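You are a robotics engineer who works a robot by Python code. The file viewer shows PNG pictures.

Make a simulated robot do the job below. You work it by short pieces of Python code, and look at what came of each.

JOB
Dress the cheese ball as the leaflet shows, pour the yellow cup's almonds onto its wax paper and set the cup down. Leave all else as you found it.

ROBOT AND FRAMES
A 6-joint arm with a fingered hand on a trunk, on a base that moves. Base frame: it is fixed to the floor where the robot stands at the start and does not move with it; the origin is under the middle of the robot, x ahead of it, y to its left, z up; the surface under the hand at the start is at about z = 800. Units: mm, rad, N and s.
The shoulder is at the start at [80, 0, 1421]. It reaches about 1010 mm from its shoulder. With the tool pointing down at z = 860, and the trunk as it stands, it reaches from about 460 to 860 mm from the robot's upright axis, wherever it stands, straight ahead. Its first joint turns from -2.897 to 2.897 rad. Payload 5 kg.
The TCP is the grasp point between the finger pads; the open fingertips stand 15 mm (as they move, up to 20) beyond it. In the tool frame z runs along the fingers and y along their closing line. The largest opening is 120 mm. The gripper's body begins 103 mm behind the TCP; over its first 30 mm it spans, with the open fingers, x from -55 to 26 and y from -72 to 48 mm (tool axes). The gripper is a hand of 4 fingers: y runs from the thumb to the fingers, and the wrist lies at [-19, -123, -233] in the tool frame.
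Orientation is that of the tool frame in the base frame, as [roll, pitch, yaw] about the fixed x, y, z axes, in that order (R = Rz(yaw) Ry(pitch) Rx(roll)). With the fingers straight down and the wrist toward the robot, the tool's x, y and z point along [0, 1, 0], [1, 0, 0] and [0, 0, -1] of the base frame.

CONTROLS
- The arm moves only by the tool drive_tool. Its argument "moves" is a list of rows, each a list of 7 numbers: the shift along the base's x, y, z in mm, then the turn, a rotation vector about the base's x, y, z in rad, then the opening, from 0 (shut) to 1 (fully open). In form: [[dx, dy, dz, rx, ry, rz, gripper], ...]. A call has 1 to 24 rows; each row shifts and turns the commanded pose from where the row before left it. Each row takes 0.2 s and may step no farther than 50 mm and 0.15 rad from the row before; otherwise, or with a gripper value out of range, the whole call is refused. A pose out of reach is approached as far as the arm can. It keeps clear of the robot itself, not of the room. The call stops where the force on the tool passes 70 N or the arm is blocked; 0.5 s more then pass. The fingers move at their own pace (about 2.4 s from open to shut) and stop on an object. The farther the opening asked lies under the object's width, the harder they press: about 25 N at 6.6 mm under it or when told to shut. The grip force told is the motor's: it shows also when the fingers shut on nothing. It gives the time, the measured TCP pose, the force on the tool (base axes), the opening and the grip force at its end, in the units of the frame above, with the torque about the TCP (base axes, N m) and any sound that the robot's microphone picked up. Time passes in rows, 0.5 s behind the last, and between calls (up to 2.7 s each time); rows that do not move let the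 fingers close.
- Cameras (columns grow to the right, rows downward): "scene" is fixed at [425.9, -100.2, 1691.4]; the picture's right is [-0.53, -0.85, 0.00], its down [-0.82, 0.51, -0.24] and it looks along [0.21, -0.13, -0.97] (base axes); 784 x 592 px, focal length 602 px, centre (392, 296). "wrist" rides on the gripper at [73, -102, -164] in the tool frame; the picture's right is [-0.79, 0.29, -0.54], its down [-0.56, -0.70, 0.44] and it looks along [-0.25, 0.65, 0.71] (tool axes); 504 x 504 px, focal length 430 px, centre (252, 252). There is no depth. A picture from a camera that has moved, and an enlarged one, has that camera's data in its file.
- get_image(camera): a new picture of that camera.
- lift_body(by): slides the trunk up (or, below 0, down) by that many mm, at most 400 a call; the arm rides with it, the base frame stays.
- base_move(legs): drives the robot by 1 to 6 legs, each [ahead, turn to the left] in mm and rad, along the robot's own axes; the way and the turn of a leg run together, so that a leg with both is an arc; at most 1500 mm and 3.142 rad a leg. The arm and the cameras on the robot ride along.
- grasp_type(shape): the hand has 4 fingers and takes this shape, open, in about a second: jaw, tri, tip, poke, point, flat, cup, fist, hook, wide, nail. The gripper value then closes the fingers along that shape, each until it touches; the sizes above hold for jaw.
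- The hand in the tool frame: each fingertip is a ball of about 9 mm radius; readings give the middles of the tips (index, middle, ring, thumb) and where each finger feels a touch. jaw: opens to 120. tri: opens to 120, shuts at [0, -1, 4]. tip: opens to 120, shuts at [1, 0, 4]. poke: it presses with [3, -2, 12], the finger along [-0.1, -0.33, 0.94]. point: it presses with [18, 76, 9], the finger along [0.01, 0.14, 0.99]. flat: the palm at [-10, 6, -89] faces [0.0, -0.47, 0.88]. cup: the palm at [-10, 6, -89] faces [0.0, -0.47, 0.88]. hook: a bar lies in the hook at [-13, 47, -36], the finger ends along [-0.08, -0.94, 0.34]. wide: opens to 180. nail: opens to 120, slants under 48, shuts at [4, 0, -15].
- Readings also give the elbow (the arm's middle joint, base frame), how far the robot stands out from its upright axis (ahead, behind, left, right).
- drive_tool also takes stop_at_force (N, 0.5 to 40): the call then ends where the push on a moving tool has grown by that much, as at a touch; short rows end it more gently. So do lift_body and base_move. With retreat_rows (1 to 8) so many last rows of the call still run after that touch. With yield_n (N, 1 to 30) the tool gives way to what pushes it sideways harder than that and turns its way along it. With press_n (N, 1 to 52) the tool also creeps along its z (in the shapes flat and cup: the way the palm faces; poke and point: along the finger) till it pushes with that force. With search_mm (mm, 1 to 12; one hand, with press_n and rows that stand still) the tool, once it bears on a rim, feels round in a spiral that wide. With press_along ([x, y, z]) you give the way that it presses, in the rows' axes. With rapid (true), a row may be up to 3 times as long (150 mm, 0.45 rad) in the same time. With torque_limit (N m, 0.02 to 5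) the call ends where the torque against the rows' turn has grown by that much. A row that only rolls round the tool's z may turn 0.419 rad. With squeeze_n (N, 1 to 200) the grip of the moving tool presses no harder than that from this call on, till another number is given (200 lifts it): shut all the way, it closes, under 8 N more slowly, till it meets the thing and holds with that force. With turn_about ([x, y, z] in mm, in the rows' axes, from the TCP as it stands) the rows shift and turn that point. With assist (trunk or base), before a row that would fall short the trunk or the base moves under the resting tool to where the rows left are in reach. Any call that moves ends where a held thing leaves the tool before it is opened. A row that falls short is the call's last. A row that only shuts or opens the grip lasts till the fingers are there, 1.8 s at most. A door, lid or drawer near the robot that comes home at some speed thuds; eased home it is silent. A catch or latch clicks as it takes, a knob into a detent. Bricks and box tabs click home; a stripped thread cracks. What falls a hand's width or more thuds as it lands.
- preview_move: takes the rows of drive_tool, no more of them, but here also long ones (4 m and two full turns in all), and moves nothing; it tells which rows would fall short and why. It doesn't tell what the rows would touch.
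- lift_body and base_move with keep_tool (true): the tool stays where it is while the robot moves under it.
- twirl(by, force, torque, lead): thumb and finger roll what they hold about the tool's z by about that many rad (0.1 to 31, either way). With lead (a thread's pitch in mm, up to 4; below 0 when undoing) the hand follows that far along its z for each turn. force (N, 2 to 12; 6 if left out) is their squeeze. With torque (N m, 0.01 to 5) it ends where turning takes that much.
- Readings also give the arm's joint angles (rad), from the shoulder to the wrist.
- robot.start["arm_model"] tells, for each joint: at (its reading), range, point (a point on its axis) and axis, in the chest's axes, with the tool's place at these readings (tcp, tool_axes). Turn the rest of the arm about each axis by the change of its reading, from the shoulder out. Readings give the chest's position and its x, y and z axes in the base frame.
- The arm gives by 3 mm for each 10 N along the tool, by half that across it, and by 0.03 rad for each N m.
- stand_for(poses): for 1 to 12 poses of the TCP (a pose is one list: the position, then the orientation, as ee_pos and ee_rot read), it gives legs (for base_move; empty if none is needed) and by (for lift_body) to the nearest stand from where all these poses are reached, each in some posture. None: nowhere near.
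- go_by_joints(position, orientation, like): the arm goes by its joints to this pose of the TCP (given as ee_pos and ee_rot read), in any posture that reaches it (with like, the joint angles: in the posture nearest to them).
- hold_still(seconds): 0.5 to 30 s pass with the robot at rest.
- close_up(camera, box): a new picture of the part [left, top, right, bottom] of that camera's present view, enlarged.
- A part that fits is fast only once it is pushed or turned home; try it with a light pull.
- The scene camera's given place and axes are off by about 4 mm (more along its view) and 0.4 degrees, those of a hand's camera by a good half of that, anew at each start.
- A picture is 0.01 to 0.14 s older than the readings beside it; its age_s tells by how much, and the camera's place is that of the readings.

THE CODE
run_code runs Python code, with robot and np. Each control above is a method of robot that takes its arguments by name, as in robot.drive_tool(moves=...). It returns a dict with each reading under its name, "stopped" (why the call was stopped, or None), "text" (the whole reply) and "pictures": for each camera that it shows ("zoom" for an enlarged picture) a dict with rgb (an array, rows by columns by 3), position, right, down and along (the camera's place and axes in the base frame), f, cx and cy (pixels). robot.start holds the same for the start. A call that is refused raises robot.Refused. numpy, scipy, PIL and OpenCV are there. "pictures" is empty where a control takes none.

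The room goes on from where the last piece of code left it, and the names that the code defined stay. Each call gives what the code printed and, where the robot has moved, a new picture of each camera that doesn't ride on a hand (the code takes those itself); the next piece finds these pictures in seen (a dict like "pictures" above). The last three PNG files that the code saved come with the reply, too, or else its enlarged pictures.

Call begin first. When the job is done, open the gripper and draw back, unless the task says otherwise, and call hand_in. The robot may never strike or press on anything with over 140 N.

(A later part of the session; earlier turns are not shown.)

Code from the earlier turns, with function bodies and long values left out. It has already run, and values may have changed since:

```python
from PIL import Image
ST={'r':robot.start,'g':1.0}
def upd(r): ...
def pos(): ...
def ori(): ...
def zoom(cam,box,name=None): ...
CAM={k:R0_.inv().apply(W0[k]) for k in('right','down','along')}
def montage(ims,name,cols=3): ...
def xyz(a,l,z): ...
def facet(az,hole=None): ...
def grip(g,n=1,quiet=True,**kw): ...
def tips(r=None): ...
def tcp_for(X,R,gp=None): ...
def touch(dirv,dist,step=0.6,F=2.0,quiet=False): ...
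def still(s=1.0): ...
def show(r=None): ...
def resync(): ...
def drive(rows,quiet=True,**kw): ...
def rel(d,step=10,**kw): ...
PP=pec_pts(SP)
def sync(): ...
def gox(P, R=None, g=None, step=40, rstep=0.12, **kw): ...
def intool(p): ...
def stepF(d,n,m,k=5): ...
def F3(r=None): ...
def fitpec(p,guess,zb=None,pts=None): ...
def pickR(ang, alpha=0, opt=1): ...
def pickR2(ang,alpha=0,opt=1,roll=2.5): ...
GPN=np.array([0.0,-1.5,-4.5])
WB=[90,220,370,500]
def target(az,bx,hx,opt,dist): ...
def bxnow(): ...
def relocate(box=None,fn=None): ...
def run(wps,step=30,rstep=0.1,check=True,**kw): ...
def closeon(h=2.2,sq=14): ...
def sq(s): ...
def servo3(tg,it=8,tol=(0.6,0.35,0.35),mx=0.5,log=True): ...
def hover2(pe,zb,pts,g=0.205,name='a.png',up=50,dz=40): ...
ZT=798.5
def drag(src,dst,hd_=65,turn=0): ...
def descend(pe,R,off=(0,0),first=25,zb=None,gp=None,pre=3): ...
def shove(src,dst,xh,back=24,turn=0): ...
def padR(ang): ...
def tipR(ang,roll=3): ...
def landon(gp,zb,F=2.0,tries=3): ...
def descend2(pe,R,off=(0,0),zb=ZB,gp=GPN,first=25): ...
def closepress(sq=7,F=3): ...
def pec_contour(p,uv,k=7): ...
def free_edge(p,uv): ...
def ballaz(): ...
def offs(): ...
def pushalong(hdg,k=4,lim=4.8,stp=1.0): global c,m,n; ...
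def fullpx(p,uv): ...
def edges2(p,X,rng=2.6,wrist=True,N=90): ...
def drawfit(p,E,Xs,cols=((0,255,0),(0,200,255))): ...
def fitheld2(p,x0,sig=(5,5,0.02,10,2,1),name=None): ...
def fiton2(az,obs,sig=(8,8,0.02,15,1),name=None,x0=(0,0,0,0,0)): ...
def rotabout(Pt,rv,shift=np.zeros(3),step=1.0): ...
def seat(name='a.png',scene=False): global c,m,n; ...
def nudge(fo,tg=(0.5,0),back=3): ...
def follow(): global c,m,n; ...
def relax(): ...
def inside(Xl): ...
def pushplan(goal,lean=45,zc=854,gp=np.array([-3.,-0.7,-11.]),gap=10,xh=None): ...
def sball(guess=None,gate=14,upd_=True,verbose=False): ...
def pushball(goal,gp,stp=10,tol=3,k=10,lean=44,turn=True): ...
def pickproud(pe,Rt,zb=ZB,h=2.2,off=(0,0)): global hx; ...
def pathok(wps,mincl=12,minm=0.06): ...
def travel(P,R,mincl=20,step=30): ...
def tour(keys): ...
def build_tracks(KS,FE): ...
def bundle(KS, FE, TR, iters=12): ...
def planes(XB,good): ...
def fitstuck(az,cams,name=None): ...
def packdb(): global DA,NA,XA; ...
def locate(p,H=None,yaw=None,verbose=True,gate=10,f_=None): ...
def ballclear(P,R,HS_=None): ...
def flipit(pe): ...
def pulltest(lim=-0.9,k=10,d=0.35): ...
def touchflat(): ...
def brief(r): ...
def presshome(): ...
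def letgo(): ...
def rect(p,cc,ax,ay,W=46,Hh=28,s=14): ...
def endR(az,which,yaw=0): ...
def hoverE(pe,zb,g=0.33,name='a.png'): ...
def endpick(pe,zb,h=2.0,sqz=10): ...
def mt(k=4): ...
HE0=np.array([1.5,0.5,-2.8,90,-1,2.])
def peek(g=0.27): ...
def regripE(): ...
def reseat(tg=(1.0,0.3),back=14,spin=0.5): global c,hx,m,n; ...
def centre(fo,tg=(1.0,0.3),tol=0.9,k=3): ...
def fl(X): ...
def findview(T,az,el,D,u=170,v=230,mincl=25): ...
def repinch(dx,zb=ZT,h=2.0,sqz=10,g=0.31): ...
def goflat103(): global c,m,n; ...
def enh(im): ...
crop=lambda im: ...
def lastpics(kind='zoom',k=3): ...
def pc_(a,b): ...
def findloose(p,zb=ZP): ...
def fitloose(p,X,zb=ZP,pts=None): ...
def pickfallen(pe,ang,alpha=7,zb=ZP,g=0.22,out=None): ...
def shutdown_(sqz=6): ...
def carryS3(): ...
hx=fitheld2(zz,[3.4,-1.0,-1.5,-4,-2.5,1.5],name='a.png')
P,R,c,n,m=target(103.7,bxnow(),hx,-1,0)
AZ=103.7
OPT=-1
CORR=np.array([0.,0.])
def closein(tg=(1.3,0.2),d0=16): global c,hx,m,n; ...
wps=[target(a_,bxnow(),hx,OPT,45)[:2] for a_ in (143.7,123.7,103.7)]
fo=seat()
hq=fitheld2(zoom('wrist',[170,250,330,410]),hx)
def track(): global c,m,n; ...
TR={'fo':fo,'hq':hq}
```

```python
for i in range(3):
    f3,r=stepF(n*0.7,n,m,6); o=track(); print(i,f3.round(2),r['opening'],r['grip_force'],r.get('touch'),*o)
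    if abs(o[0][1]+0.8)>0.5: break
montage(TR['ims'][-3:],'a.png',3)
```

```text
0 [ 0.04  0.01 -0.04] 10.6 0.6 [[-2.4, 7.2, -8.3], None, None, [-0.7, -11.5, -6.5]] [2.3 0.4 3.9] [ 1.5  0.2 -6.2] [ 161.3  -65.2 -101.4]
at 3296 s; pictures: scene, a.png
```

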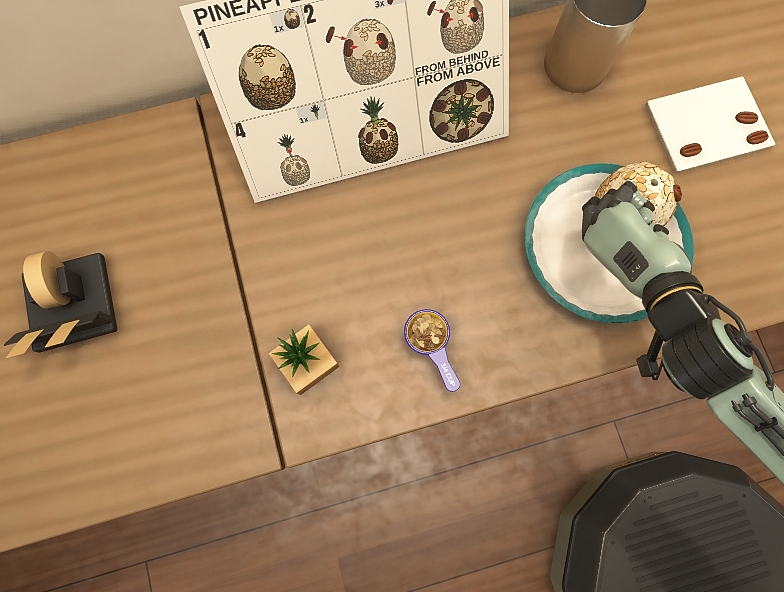

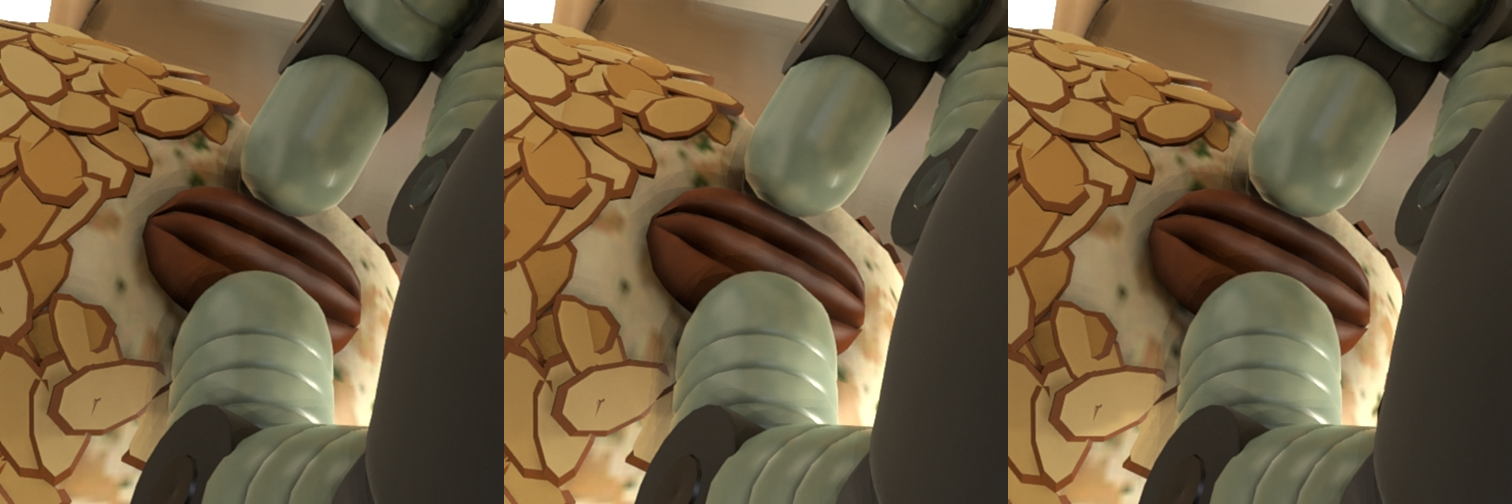

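```python
def tr(tag=''):
    o=track(); r=ST['r']; print('  ',tag,'F',F3(),'op',r['opening'],'gf',r['grip_force'],'pose',o[0],'cam',o[2]); return o
def softtouch(lim=0.6,k=7):
    for i in range(k):
        f3,r=stepF(-n*0.55,n,m,5)
        if f3[0]>lim: break
    return f3
def mcheck(sgn=1):
    o0=tr('before')
    for i in range(3):
        f3,r=stepF(m*0.6*sgn,n,m,6); o=tr('nudge')
        if abs(o[2][1]-o0[2][1])>0.7: break
    dp=o[0][0]-o0[0][0]; dc=o[2][1]-o0[2][1]; print('   pecan moved %.1f hand moved %.1f'%(dp,dc)); return abs(dp)<0.35*abs(dc)
sq(5); r=still(0.8); TR={'fo':np.array([2.3,0.4,0,3.9,0]),'hq':hx}
f3=softtouch(); tr('touch')
f3=servo3((2.4,0,0),it=4,tol=(0.7,1,1),mx=0.55,log=False); r=still(2); tr('pressed')
for s_ in (2.5,1.0): r=drive([[0,0,0,0,0,0,0]]*4,squeeze_n=s_); r=still(0.8)
tr('s=1')
for i in range(4):
    if F3()[0]<1.4: break
    f3,r=stepF(n*0.55,n,m,6); tr('unload')
print(mcheck(-1))
```

```text
touch F [ 1.68 -0.73 -1.54] op 10.1 gf 4.9 pose [ 1.6 -0.6  3.5] cam [ 159.4  -65.1 -102.1]
   pressed F [2.26 1.62 0.88] op 9.5 gf 4.9 pose [ 1.3 -1.4  3.2] cam [ 159.1  -65.2 -103.3]
   s=1 F [ 1.81 -0.08 -0.08] op 10.4 gf 1.1 pose [ 1.4 -1.4  3.3] cam [ 159.   -65.3 -103.3]
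   unload F [ 1.74 -0.16 -0.16] op 10.4 gf 1.2 pose [ 1.4 -1.4  3.3] cam [ 159.1  -65.3 -103.4]
   unload F [ 0.61 -0.01 -0.14] op 10.2 gf 1.1 pose [ 1.3 -1.4  3.3] cam [ 159.3  -65.3 -103.4]
   before F [ 0.61 -0.01 -0.14] op 10.2 gf 1.1 pose [ 1.3 -1.4  3.3] cam [ 159.2  -65.3 -103.5]
   nudge F [0.29 0.08 0.12] op 9.8 gf 1.0 pose [ 1.2 -0.5  3.2] cam [ 159.8  -65.7 -102.4]
   nudge F [-0.07 -0.31  0.28] op 9.8 gf 0.9 pose [-0.  -0.9  3.4] cam [ 160.1  -66.8 -103.1]
   pecan moved -1.3 hand moved -1.5
False
at 3318 s; pictures: scene, 3474_zoom.png, 3476_zoom.png, 3477_zoom.png
```

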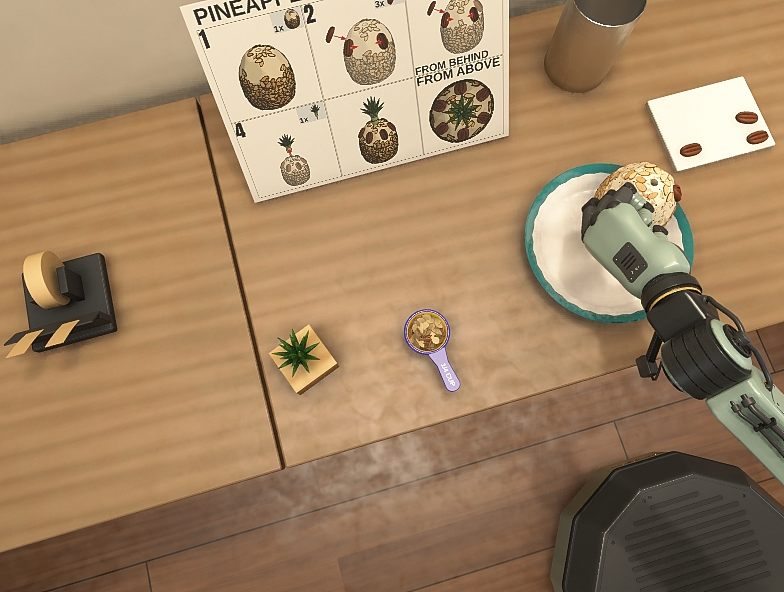

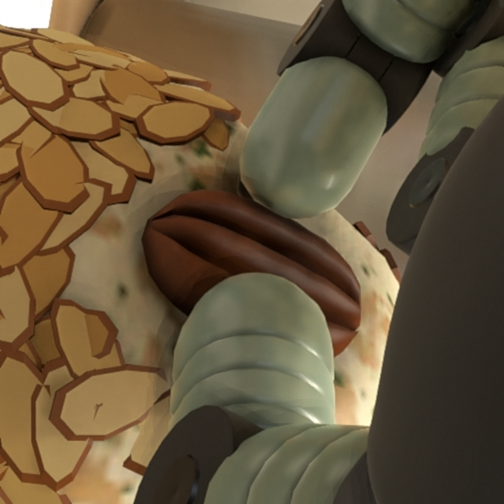

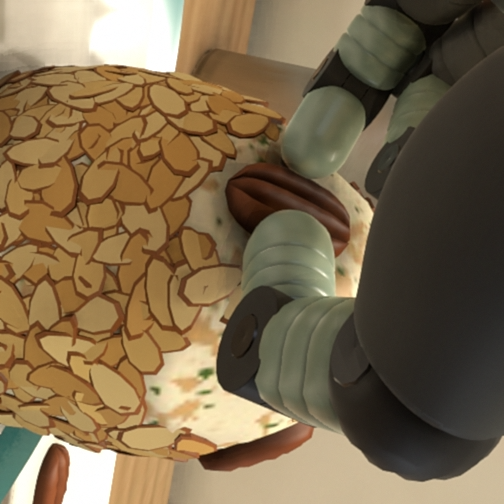

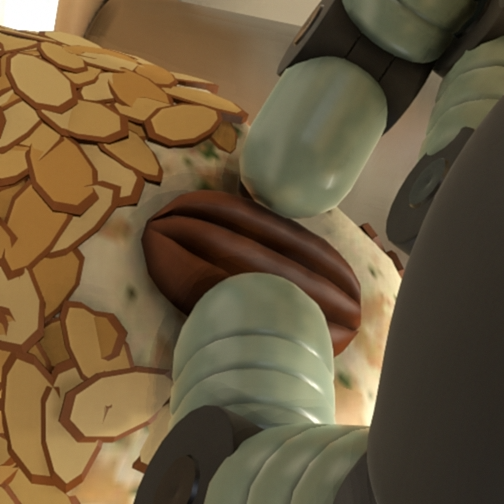

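```python
r=drive([[0,0,0,0,0,0,0]]*3,squeeze_n=5); r=still(0.5); r=rel(n*8,step=1.5); r=rel(n*35,step=5); r=still(0.5); show()
Rk=pickR2(74,3,-1,1.5)
wps=[(ST['C']+[-25,10,15],pickR(110,30,1)),(xyz(540,-380,935),pickR(95,10,1)),(xyz(530,-540,900),pickR(80,0,1)),(xyz(560,-660,850),Rk)]
run(wps,step=15,rstep=0.08); r=still(0.5); show()
gp_=np.array([0.,-1.5,-4.5])
r=gox(tcp_for(xyz(560,-660,ZT+8),Rk,gp_),Rk,step=5); r=touch([0,0,-1],14,step=0.5,F=1.5,quiet=True); r=still(0.8); show(); print((pos()+ori().apply(gp_)))
r=drive([[0,0,0,0,0,0,0]]*4,squeeze_n=1); r=still(0.8); show(); z1=zoom('wrist',[170,250,330,410])
r=drive([[0,0,0,0,0,0,0.17]]*4); r=still(0.8); show(); z2=zoom('wrist',[170,250,330,410])
Image.fromarray(np.hstack([z1['rgb'],z2['rgb'],np.clip(128+2*(z2['rgb'].astype(int)-z1['rgb']),0,255).astype(np.uint8)])).save('a.png')
```

```text
[504.5, -520.9, 926.9] F [-0.05, -0.32, -0.03] op 9.3 gf 4.9 (array([  4.8,  12.8, -12.6]), array([  3.9, -18.8, -16.1])) touch [[-1.5, 6.7, -6.3], None, None, [-1.7, -12.0, -6.4]] None
 wp [ 480. -510.  941.] ok True margin 0.68 minJ2 0.22 jump 0.11 (53, 'iDIP', 'ball') [-0.47  0.28  0.    1.8  -0.31 -1.33 -0.38]
 wp [ 412. -516.  935.] ok True margin 0.49 minJ2 0.18 jump 0.06 (63, 'iDIP', 'ball') [-0.38  0.18  0.    1.98 -0.15 -1.52 -0.09]
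 wp [ 357. -667.  900.] ok True margin 0.50 minJ2 0.06 jump 0.06 (51, 'iDIP', 'ball') [ 0.04  0.06  0.    2.03  0.09 -1.45 -0.13]
 wp [ 352. -791.  850.] ok True margin 0.57 minJ2 0.06 jump 0.05 (63, 'tIP', 'table') [ 0.32  0.12  0.    1.79  0.25 -1.28 -0.3 ]
[351.9, -787.2, 848.6] F [0.13, 0.1, 0.44] op 9.2 gf 4.9 (array([  4.8,  12.8, -12.6]), array([  3.9, -18.8, -16.1])) touch [[-1.0, 6.9, -6.4], None, None, [-1.6, -12.3, -5.6]] None
[353.5, -791.9, 796.9] F [0.2, 0.18, 1.0] op 9.3 gf 4.7 (array([  4.8,  12.8, -12.6]), array([  3.9, -18.8, -16.1])) touch [[0.4, 7.2, -6.0], None, None, [-2.0, -11.8, -6.4]] None
[ 351.877 -791.684  801.352]
[353.5, -792.0, 796.7] F [0.05, 0.1, 0.39] op 8.7 gf 1.1 (array([  4.8,  12.8, -12.6]), array([  2.8, -18.3, -16.5])) touch [[0.1, 7.1, -5.4], None, None, [-2.2, -11.5, -7.4]] None
[353.6, -792.0, 796.7] F [-0.14, -0.01, 0.31] op 21.1 gf 0.0 (array([  3.7,  18.7, -15.4]), array([  1.9, -19.9, -17. ])) touch None None
at 3343 s; pictures: scene, a.png
```

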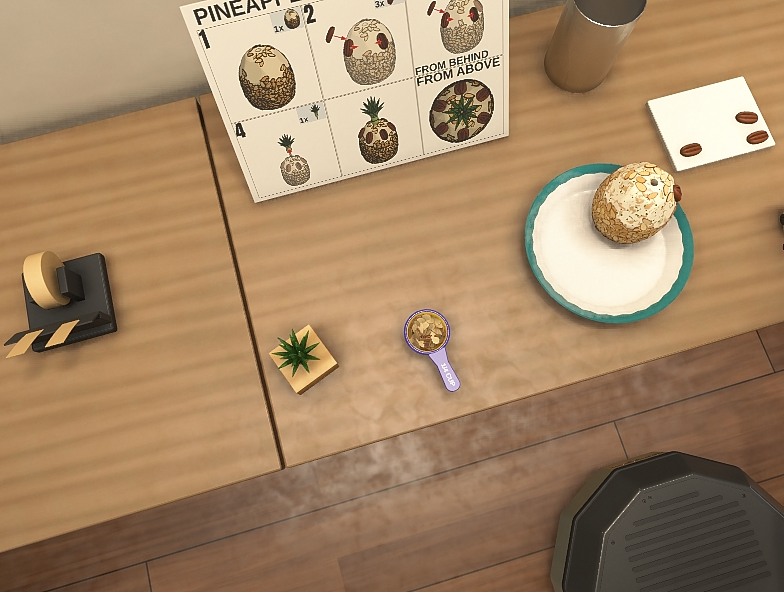

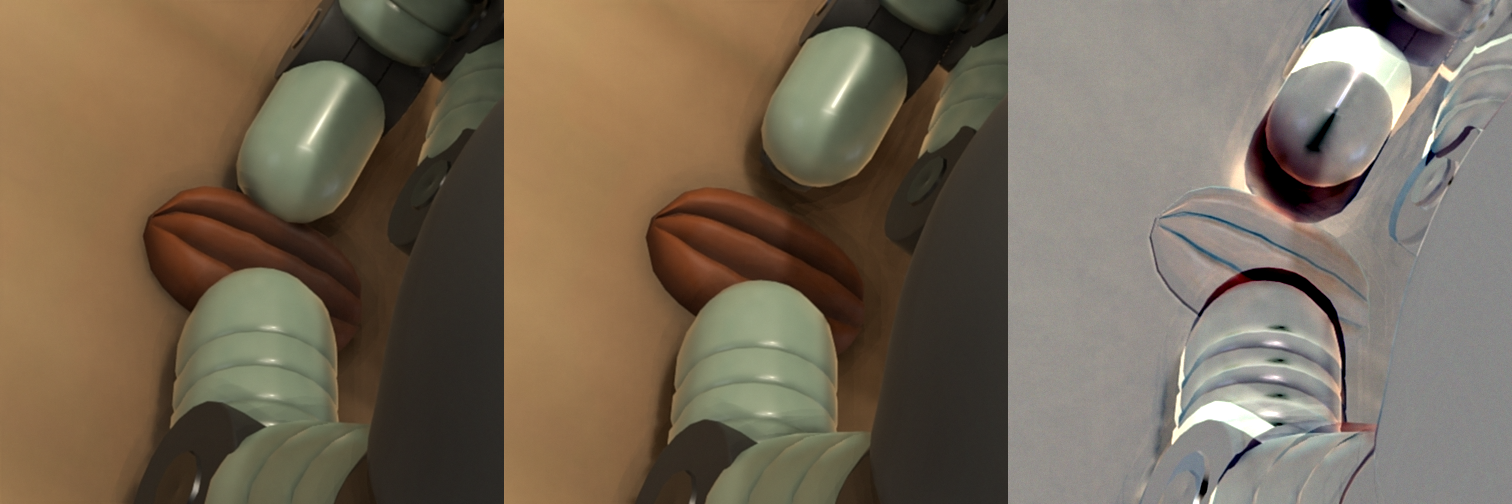

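```python
r=drive([[0,0,0,0,0,0,0.24]]*2); r=rel([0,0,10],step=3); r=rel([0,0,55],step=15)
r=upd(robot.grasp_type(shape='tip')); resync(); ST['g']=1.0; grip(0.24); r=still(0.5); print(r['fingertips'],r['opening'])
R=pickR(74); P=tcp_for([352,-791.7,ZT+45],R,[0,0,13])+R.apply([-22,-8,0]); r=gox(P,R,step=10); r=still(0.5)
z=zoom('wrist',[90,230,330,470],'a.png'); pe,e=fitpec(z,[352,-791.7,74],ZT,PP); sync(); print(pe,e)
```

```text
[[1.0, 22.7, 4.7], [-10.7, -5.2, -56.6], [-33.0, -8.4, -66.0], [-0.1, -25.1, 3.8]] 28.3
[ 356.672 -790.462   77.737] 0.15788836121026967
at 3352 s; pictures: scene, a.png
```

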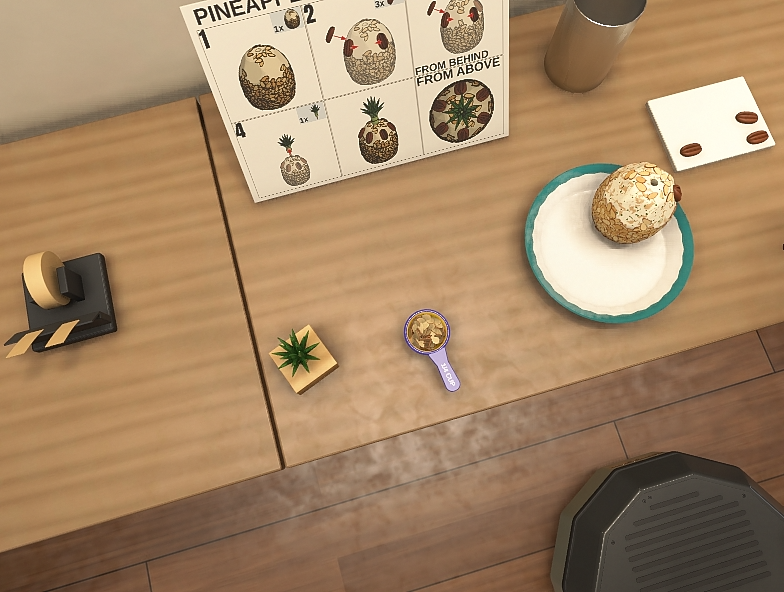

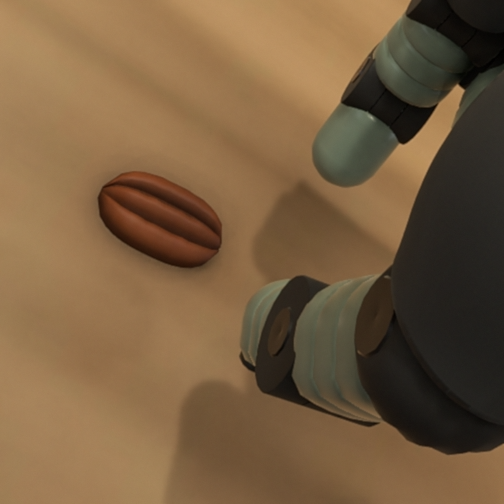

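```python
GPP=np.array([0.5,-1.0,13.5]); Rt=pickR2(pe[2],0,1,1.0); X=np.array([pe[0],pe[1],ZT]); grip(0.22)
r=gox(tcp_for(X+[0,0,20],Rt,GPP),Rt,step=8); r=gox(tcp_for(X+[0,0,6],Rt,GPP),Rt,step=3); r=still(0.5)
tz=landon(GPP,ZT-1.5); z0=zoom('wrist',[160,250,320,410])
r=drive([[0,0,0,0,0,0,0]]*8,squeeze_n=3); r=still(0.8); show(); z1=zoom('wrist',[160,250,320,410])
r=drive([[0,0,2,0,0,0,0.0]]*4); r=still(1); show(); z2=zoom('wrist',[160,250,320,410])
Image.fromarray(np.hstack([z0['rgb'],z1['rgb'],z2['rgb']])).save('a.png')
```

```text
[357.6, -790.2, 816.5] F [0.27, -0.1, 0.49] op 26.3 gf 0.0 (array([ 1. , 22.7,  4.7]), array([ -0.1, -23.9,   3.9])) touch [None, None, None, [4.7, -27.8, 15.2]] None
[357.8, -790.3, 816.2] F [0.12, 0.12, 0.63] op 28.1 gf 0.0 (array([ 1. , 22.7,  4.7]), array([ -0.2, -22. ,   2.7])) touch None None
[357.7, -790.3, 816.5] F [-0.08, -0.13, 0.46] op 26.0 gf 0.0 (array([ 1. , 22.7,  4.7]), array([ -0.4, -24. ,   4.4])) touch [None, None, None, [5.4, -28.2, 15.9]] None
tool point z 802.9847732066174
[357.9, -790.4, 816.9] F [0.26, -0.13, 1.55] op 4.3 gf 2.8 (array([3.2, 9.1, 4.7]), array([  0.9, -10.2,   2.8])) touch [[1.9, 6.1, 8.7], None, None, [1.6, -6.0, 8.4]] None
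clock:3367.0 | ee_pos:[358.3, -791.5, 820.9] | ee_rot:[3.125, 0.001, 1.359] | ft_force:[-0.8, -0.1, -0.4] | moment:[-0.04, 0.03, -0.01] | opening:0.2 | grip_force:2.7 | joint angles:[0.307, 0.127, 0.0, 1.709, 0.244, -1.218, -0.389] | elbow:[-49.7, -595.4, 1003.5] | STOP: stopped in row 4: the held thing left the tool; the commanded pose is now the measured one
    joints allow a turn about the tool's z of: [2.269, -2.618] / stopped in row 4: the held thing left the tool; the commanded pose is now the measured one
[358.1, -791.4, 820.8] F [0.36, 0.0, 0.02] op 0.2 gf 2.8 (array([3.1, 5.7, 4.6]), array([-0.1, -7.6,  3.4])) touch None None
at 3368 s; pictures: scene, a.png
```

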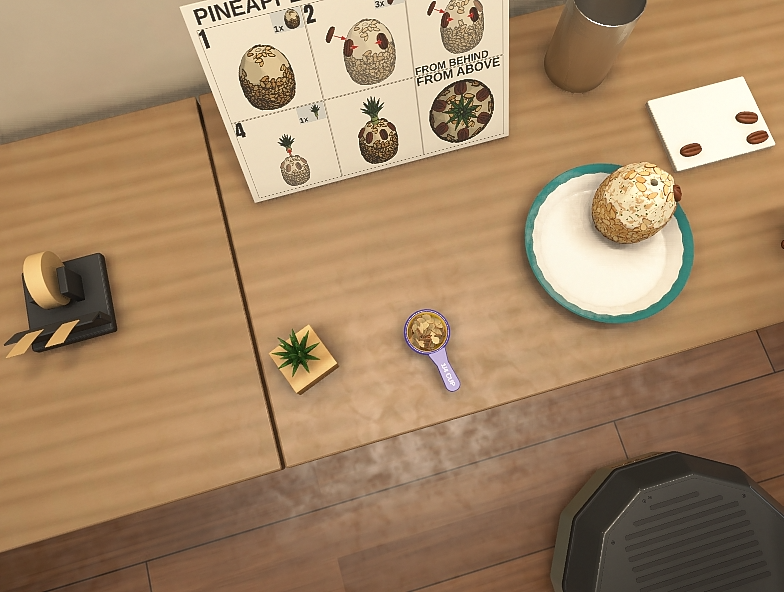

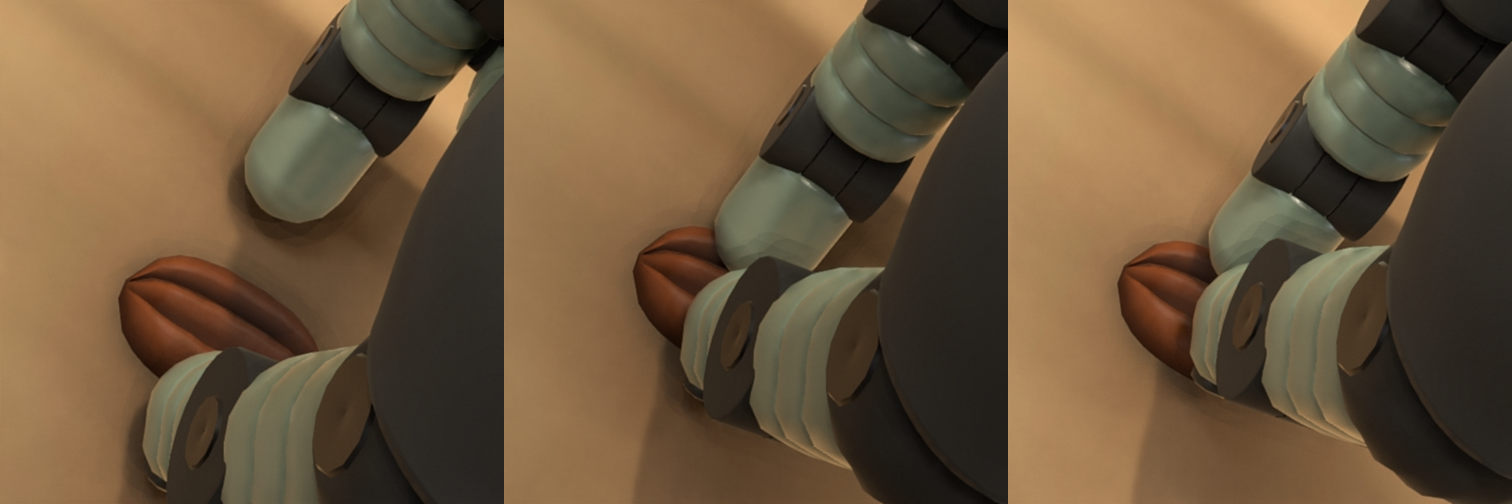

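```python
r=rel([0,0,50],step=10); r=upd(robot.grasp_type(shape='nail')); resync(); ST['g']=1.0
for g_ in (0.2,0.0,0.05,0.085,0.12,0.155,0.2):
    grip(g_); r=still(0.5); print(g_,r['opening'],tips(r))
pe=hover2([357,-790.5,77],ZT,PP,up=5,g=0.205); Rt=pickR2(pe[2],3,-1,1.5); pickproud(pe,Rt,zb=ZT,h=2.0,off=(-2.5,0))
```

```text
0.2 24.5 (array([  4. ,  20.7, -15.1]), array([  3.3, -22. , -16.4]))
0.0 0.0 (array([  5.7,   6.3, -13.5]), array([  1.5,  -9.8, -15.1]))
0.05 6.1 (array([  5.2,  12.8, -15.6]), array([  3.4, -13. , -17.2]))
0.085 9.2 (array([  4.6,  13.6, -14.9]), array([  3.4, -15.4, -17.2]))
0.12 13.0 (array([  4.2,  16.2, -13.7]), array([  3.2, -17. , -17.6]))
0.155 17.4 (array([  3.4,  19.1, -14.3]), array([  2.9, -19.5, -17.1]))
0.2 22.9 (array([  3.8,  20.5, -13.9]), array([  2.8, -21.8, -16.7]))
 wp [ 346. -810.  839.] ok True margin 0.69 minJ2 0.14 jump 0.04 (52, 'iDIP', 'table') [ 0.35  0.14  0.    1.74  0.25 -1.29 -0.4 ]
 wp [ 346. -810.  834.] ok True margin 0.73 minJ2 0.14 jump 0.01 (47, 'iDIP', 'table') [ 0.35  0.14  0.    1.73  0.25 -1.27 -0.41]
pecan [ 360.791 -791.559   79.005] 0.1766903933118366
[363.0, -792.8, 794.0] F [0.29, -0.36, 1.4] op 25.5 gf 0.0 (array([  3.6,  22. , -15.7]), array([  3.4, -23.3, -16.2])) touch [None, None, None, [0.5, -19.3, -6.2]] None
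tool point z 798.4552162571915
[362.7, -793.8, 795.2] F [-0.32, -0.03, 0.26] op 12.2 gf 7.3 (array([  4.8,  14. , -15.6]), array([  2.6, -19.1, -17.2])) touch [[-1.2, 6.9, -6.8], None, None, [-1.9, -11.9, -7.1]] None
[361.5, -793.6, 795.3] F [-0.14, 0.04, 1.39] op 10.7 gf 10.0 (array([  4.8,  14. , -14.2]), array([  3.1, -17.9, -15.4])) touch [[-0.9, 7.4, -6.9], None, None, [-1.5, -11.1, -6.8]] None
[363.7, -794.0, 806.2] F [0.0, 0.06, 0.3] op 10.5 gf 9.8 (array([  4.8,  14. , -14.2]), array([  3.1, -17.9, -15.4])) touch [[-0.7, 6.9, -6.9], None, None, [-1.4, -11.0, -6.4]] None
held [ 1.03 -0.59 -2.5  -1.89 -6.58  1.46  0.17] 39 0.08
at 3400 s; pictures: scene, a.png, b.png
```

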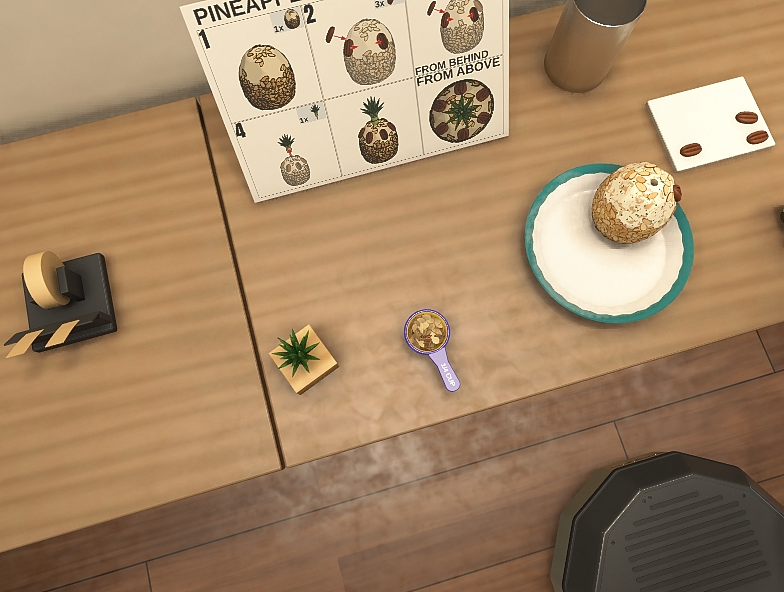

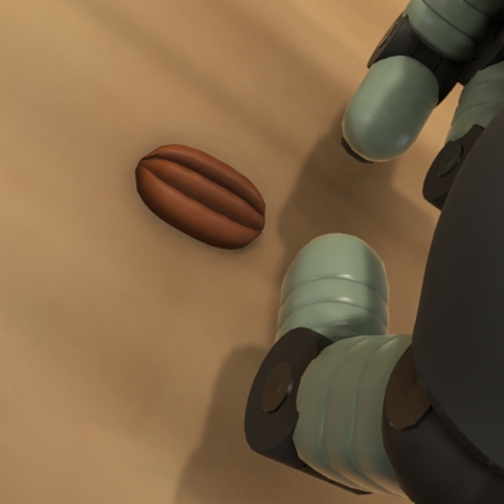

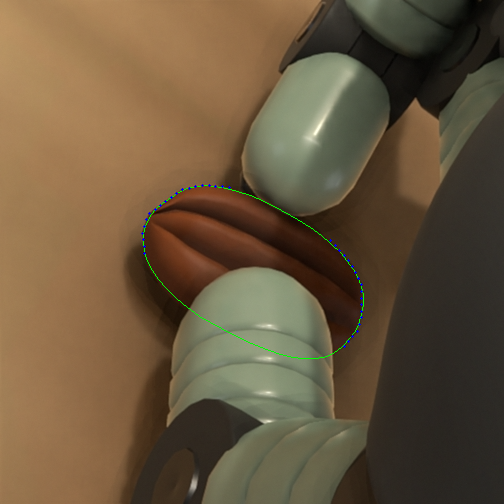

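```python
def camh():   # camera height over the lying pecan, from its apparent place: returns its fit in the tool frame
    return zoom('wrist',[170,250,330,410])
r=touch([0,0,-1],14,step=0.5,F=1.5,quiet=True); r=still(0.8); show()
r=drive([[0,0,0,0,0,0,0]]*3,squeeze_n=2); r=drive([[0,0,0,0,0,0,0.18]]*3); r=still(0.5); show(); z0=camh()
r=rel([0,0,1.6],step=1.6); r=still(0.5); show(); z1=camh()
r=drive([[0,0,0,0,0,0,0.0]]*6,squeeze_n=5); r=drive([[0,0,0,0,0,0,0.0]]*3,squeeze_n=8); r=still(0.5); show()
r=drive([[0,0,2.5,0,0,0,0.0]]*4); r=still(1); show(); z2=camh()
Image.fromarray(np.hstack([z0['rgb'],z1['rgb'],z2['rgb']])).save('a.png'); hx=fitheld2(z2,[2,-0.5,-1.5,-2,-3.5,1.5],name='b.png')
```

```text
[362.4, -793.7, 797.0] F [-0.35, 0.15, 0.8] op 10.6 gf 10.0 (array([  4.8,  14. , -14.2]), array([  3.1, -17.9, -15.4])) touch [[-1.1, 6.6, -6.9], None, None, [-2.0, -11.2, -6.1]] None
[362.5, -793.7, 796.8] F [-0.43, -0.28, -0.05] op 22.5 gf 0.1 (array([  3.9,  19.8, -14.4]), array([  2.7, -20.7, -15.6])) touch None None
[363.3, -794.0, 798.9] F [0.0, -0.12, 0.0] op 22.5 gf 0.2 (array([  3.9,  19.8, -14.4]), array([  2.7, -20.7, -15.6])) touch None None
[362.2, -794.2, 800.2] F [-1.21, 0.17, 4.38] op 1.3 gf 4.7 (array([  5.7,   6.3, -15.9]), array([  2.8, -11.2, -16.6])) touch [[5.9, 4.6, -7.6], None, None, [4.5, -5.3, -8.8]] None
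clock:3414.2 | ee_pos:[362.6, -792.6, 801.2] | ee_rot:[3.114, -0.048, 1.371] | ft_force:[-0.7, 0.0, 1.0] | moment:[-0.03, -0.02, -0.03] | opening:0.0 | grip_force:8.3 | joint angles:[0.335, 0.136, 0.0, 1.628, 0.319, -1.166, -0.438] | elbow:[-47.8, -601.6, 1005.6] | STOP: stopped in row 4: the held thing left the tool; the commanded pose is now the measured one
    joints allow a turn about the tool's z of: [3.142, -2.094] / stopped in row 4: the held thing left the tool; the commanded pose is now the measured one
[362.5, -792.6, 801.5] F [0.16, 0.2, 0.88] op 0.0 gf 8.3 (array([  5.6,   4.8, -14.8]), array([  3.8,  -8.9, -17. ])) touch None None
held [ 2.01  2.12 -1.5  -2.02 -3.86  1.52  0.24] 31 0.07
at 3415 s; pictures: scene, a.png, b.png
```

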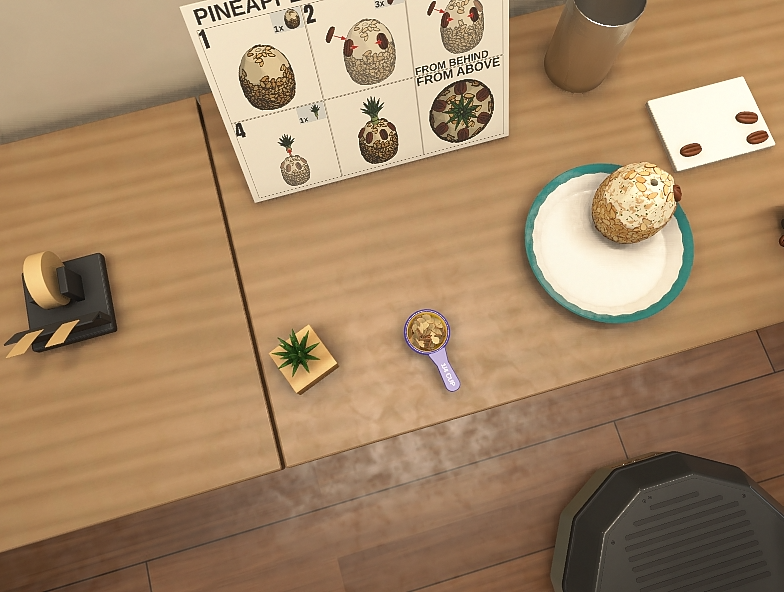

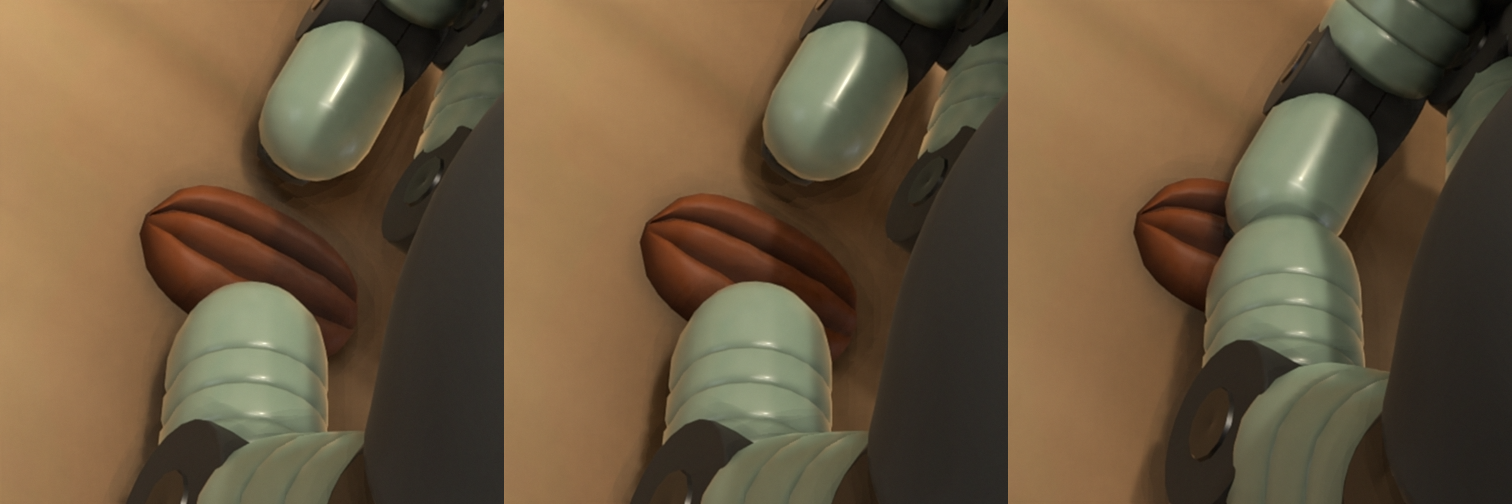

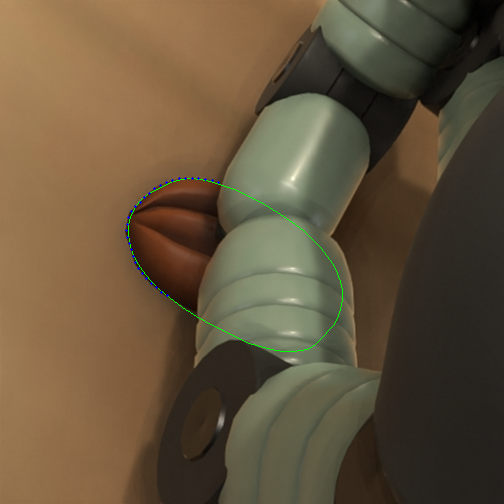

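```python
import io,contextlib
def quiet(f,*a,**k):
    with contextlib.redirect_stdout(io.StringIO()): return f(*a,**k)
def pxy():   # pecan place in the picture, with the camera as fixed in the tool (free of pose noise)
    z=zoom('wrist',[170,250,330,410]); q=dict(z); 
    for k_ in ('right','down','along','position'): q[k_]=None
    return z
z=zoom('wrist',[170,250,330,410]); q=intool(z); print({k:q[k] for k in ('position','right','down','along','f','cx','cy')})
z=zoom('wrist',[170,250,330,410]); q=intool(z); print({k:q[k] for k in ('position','right','down','along','f','cx','cy')})
```

```text
{'position': array([  72.163, -101.507, -165.901]), 'right': array([-0.788,  0.289, -0.543]), 'down': array([-0.561, -0.7  ,  0.442]), 'along': array([-0.252,  0.653,  0.714]), 'f': 1355.7, 'cx': 258.3, 'cy': 6.3}
{'position': array([  72.163, -101.507, -165.901]), 'right': array([-0.788,  0.289, -0.543]), 'down': array([-0.561, -0.7  ,  0.442]), 'along': array([-0.252,  0.653,  0.714]), 'f': 1355.7, 'cx': 258.3, 'cy': 6.3}
at 3415 s; pictures: 3581_zoom.png, 3582_zoom.png
```

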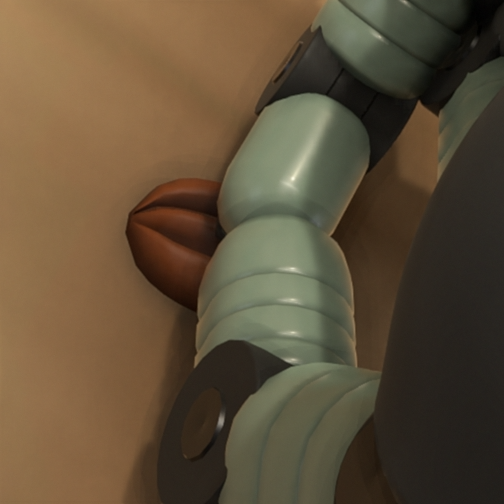

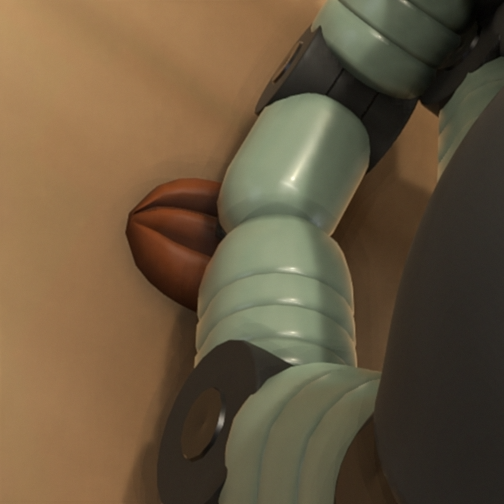

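```python
def intool(p):
    q=dict(p); q.update({k:CAM[k].copy() for k in ('position','right','down','along')}); return q
def gripz(x0=None,y0=-0.5):
    z=zoom('wrist',[170,250,330,410]); x0=np.array([2,y0,-2.0,-2,-3.5,1.5]) if x0 is None else np.r_[x0[0],y0,x0[2:]]
    return quiet(fitheld2,z,x0,sig=(5,0.02,4,10,0.5,0.5)).round(2)
r=rel([0,0,2],step=1); r=drive([[0,0,0,0,0,0,0.19]]*4); r=still(0.5)
r=gox(np.r_[ST['C'][:2],797.0],step=2); r=still(0.5); show()
for k in range(5):
    r=drive([[0,0,0,0,0,0,0]]*8,squeeze_n=2.5); r=still(1); g1=gripz(); print(k,'z',r['ee_pos'][2],'op',r['opening'],'gf',r['grip_force'],'Fz',r['mean force'][2],g1,r.get('touch'))
    if r['opening']<8: break
    r=drive([[0,0,0,0,0,0,0]]*6,squeeze_n=22); r=still(2); g2=gripz(); print('   hard: op',r['opening'],'gf',r['grip_force'],'Fz',r['mean force'][2],g2,r.get('touch'))
    if r['opening']<5: break
    r=drive([[0,0,0,0,0,0,0]]*4,squeeze_n=2); r=drive([[0,0,0,0,0,0,0.17]]*3); r=rel([0,0,3],step=3); r=gox(np.r_[ST['C'][:2],797.0+0.55*(k+1)],step=3); r=still(0.5)
```

```text
[361.2, -793.1, 798.1] F [0.17, 0.06, -0.18] op 22.9 gf 0.0 (array([  4.1,  20.5, -14.4]), array([  2.9, -21.1, -16.2])) touch None None
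0 z 800.4 op 9.2 gf 2.2 Fz 2.52 [ 3.31 -0.5  -1.83 -9.5  -3.45  1.5 ] [[-0.9, 4.6, -6.6], None, None, [-2.4, -9.8, -6.8]]
   hard: op 0.0 gf 22.4 Fz 3.96 [ 3.6  -0.5  -2.97 -2.17 -3.52  1.51] None
at 3427 s; pictures: scene, 3590_zoom.png, 3593_zoom.png
```

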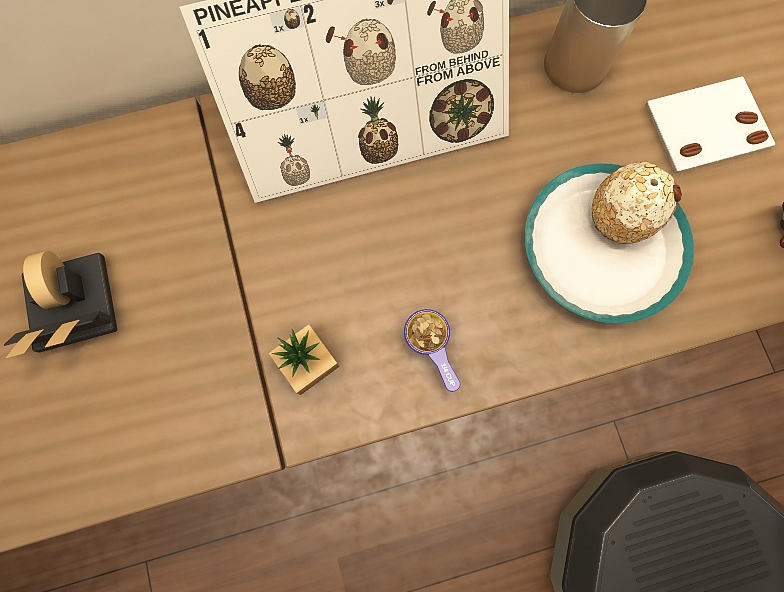

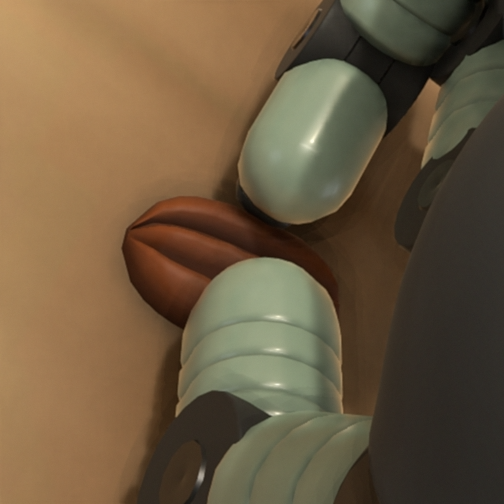

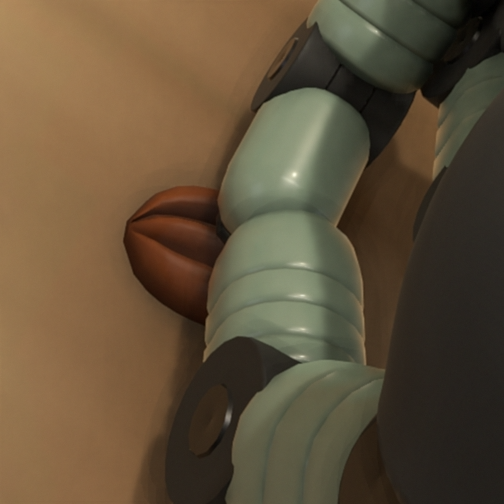

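```python
r=drive([[0,0,0,0,0,0,0]]*2,squeeze_n=3); r=rel([0,0,5],step=2); r=drive([[0,0,0,0,0,0,0.205]]*4); r=rel([0,0,20],step=5)
pe=hover2([362,-792.5,79],ZT,PP,up=3,g=0.205); Rt=pickR2(pe[2],3,-1,1.5)
def pickwall(pe,Rt,zb,h=2.3,off=(-1.0,0),sqz=8):
    global hx
    tz=descend2(pe,Rt,zb=zb,gp=GPN,off=off); assert tz<zb+2.5,'not down'
    g0=gripz(); print('down',g0,pos())
    z1,z2=closeon(h,sqz); assert ST['r']['opening']>8,'missed'
    g1=gripz(); print('held',g1); hx=fitheld2(z2,[g1[0],-0.5,-2.0,g1[3],-3.5,1.5],name='b.png'); return hx
pickwall(pe,Rt,ZT)
```

```text
wp [ 351. -813.  837.] ok True margin 0.72 minJ2 0.15 jump 0.03 (43, 'iDIP', 'table') [ 0.36  0.16  0.    1.71  0.27 -1.29 -0.44]
 wp [ 351. -813.  834.] ok True margin 0.73 minJ2 0.16 jump 0.01 (47, 'iDIP', 'table') [ 0.36  0.16  0.    1.7   0.27 -1.28 -0.45]
pecan [ 363.359 -791.63    87.82 ] 0.1686624418966962
[363.0, -793.2, 794.5] F [-0.16, 0.08, 0.84] op 25.3 gf 0.0 (array([  3.7,  22.2, -15.2]), array([  3.6, -22.1, -16.4])) touch [None, None, None, [-1.1, -15.9, -5.5]] None
[363.0, -793.2, 794.2] F [0.76, 0.02, 1.72] op 25.0 gf 0.1 (array([  3.7,  22.2, -15.2]), array([  2.4, -22.8, -16.2])) touch [None, None, None, [-0.9, -17.4, -6.6]] None
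tool point z 798.656612847283
down [ 3.66 -0.5  -8.45 -2.81 -3.44  1.48] [ 363.  -793.2  794.2]
[363.0, -793.1, 795.8] F [-0.09, 0.12, 0.27] op 12.5 gf 7.3 (array([  5.1,  14.3, -15.4]), array([  2.1, -18.9, -16.9])) touch [[-1.7, 7.0, -6.8], None, None, [-2.3, -12.1, -7.5]] None
[363.0, -793.1, 795.9] F [-0.32, 0.08, 0.65] op 10.9 gf 7.6 (array([  5.6,  13.4, -14.1]), array([  2.9, -19.2, -16.1])) touch [[-1.0, 6.8, -7.6], None, None, [-0.9, -11.2, -7.4]] None
[363.4, -793.6, 807.1] F [-0.06, -0.43, 0.06] op 10.7 gf 8.5 (array([  5.6,  13.4, -14.1]), array([  2.9, -19.2, -16.1])) touch [[-1.3, 7.2, -6.8], None, None, [-1.9, -11.8, -5.6]] None
held [ 2.98 -0.5  -4.33 -7.16 -3.48  1.5 ]
held [ 1.98  1.03 -2.   -7.44 -3.5   1.52  0.47] 39 0.1
at 3451 s; pictures: scene, a.png, b.png
```

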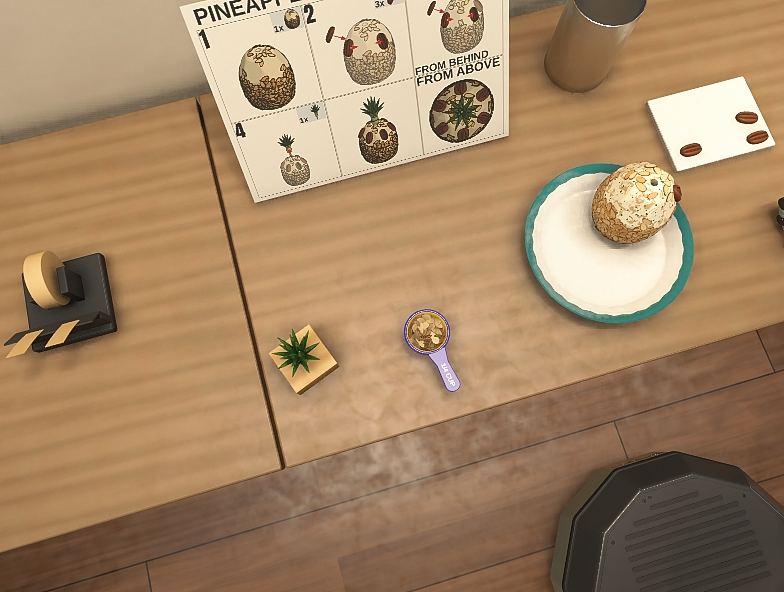

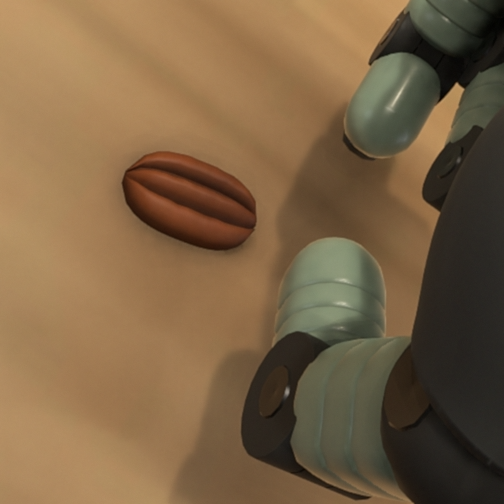

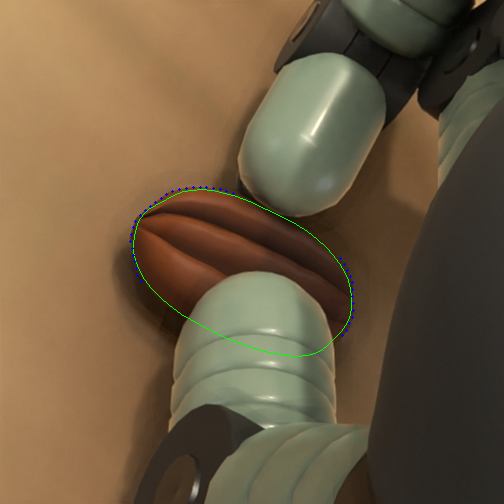

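```python
hx=np.array([2.6,0.1,-3.4,-7.2,-3.5,1.5]); AZ=103.7; OPT=-1
P,R,c,n,m=target(AZ,bxnow(),hx,OPT,45)
wps=[(ST['C']+[0,0,50],None),(xyz(530,-540,900),pickR(80,0,1)),(xyz(540,-380,935),pickR(95,10,1)),(P+[-25,10,15],pickR(110,30,1)),(P,R)]
run(wps,step=18,rstep=0.08); r=still(0.5); show()
fo=closein(); fo=centre(fo,tg=(1.3,0.1),k=2); print(offs(),gripz()); show()
```

```text
wp [ 363. -794.  857.] ok True margin 0.64 minJ2 0.19 jump 0.04 (36, 'tIP', 'table') [ 0.37  0.2   0.    1.7   0.41 -1.37 -0.57]
 wp [ 357. -667.  900.] ok True margin 0.54 minJ2 0.06 jump 0.08 (77, 'tIP', 'table') [ 0.04  0.06  0.    2.03  0.09 -1.45 -0.12]
 wp [ 412. -516.  935.] ok True margin 0.49 minJ2 0.07 jump 0.06 (51, 'iDIP', 'ball') [-0.38  0.19  0.    1.98 -0.15 -1.52 -0.09]
 wp [ 480. -509.  942.] ok True margin 0.52 minJ2 0.21 jump 0.06 (64, 'iDIP', 'ball') [-0.48  0.28  0.    1.8  -0.31 -1.34 -0.38]
 wp [ 505. -519.  927.] ok True margin 0.75 minJ2 0.20 jump 0.13 (53, 'tIP', 'ball') [-0.61  0.2   0.    1.62 -0.88 -0.96 -0.16]
[505.2, -517.4, 926.4] F [0.0, -0.02, -0.36] op 10.7 gf 8.1 (array([  5.6,  13.4, -14.1]), array([  3.1, -18.8, -15.4])) touch [[-0.4, 5.4, -7.4], None, None, [-1.2, -12.2, -6.0]] None
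locate [ 534.4 -585.6  933.1   10.1] inliers 1698 of 2006 med 0.33
held [ 3.06  0.09 -3.4  -4.23 -3.64  1.61  0.2 ] 49 0.12
locate [ 534.9 -586.8  932.8   10.2] inliers 1197 of 1518 med 0.36
locate [ 533.5 -585.6  934.2   10.2] inliers 1021 of 1297 med 0.36
touch [ 0.68 -0.09 -0.08]
locate [ 534.1 -585.8  934.2   10.1] inliers 931 of 1208 med 0.35
on flat m,t,n,spin,pitch [ 0.5 -2.8 -0.   1.9  0.1  0. ] [50] 0.09
touch [ 0.75  0.04 -0.16]
locate [ 534.2 -585.4  932.8    9.9] inliers 936 of 1224 med 0.37
on flat m,t,n,spin,pitch [ 0.4 -0.1 -0.  -3.1  0.3  0.1] [49] 0.07
touch [ 0.51 -0.12  0.  ]
locate [ 534.2 -585.   933.3   10.2] inliers 1017 of 1275 med 0.34
on flat m,t,n,spin,pitch [ 0.6  0.  -0.   0.5  0.2  0.1] [49] 0.07
[-0.6  1.2  0.5] [ 3.81 -0.5  -4.45 -2.92 -3.46  1.49]
[520.7, -553.8, 906.8] F [-0.2, 0.46, 0.15] op 10.3 gf 7.7 (array([  5.6,  13.4, -14.1]), array([  3.8, -18.3, -16.1])) touch [[0.3, 5.2, -7.1], None, None, [-1.3, -11.8, -6.2]] None
at 3481 s; pictures: scene, b.png, a.png
```

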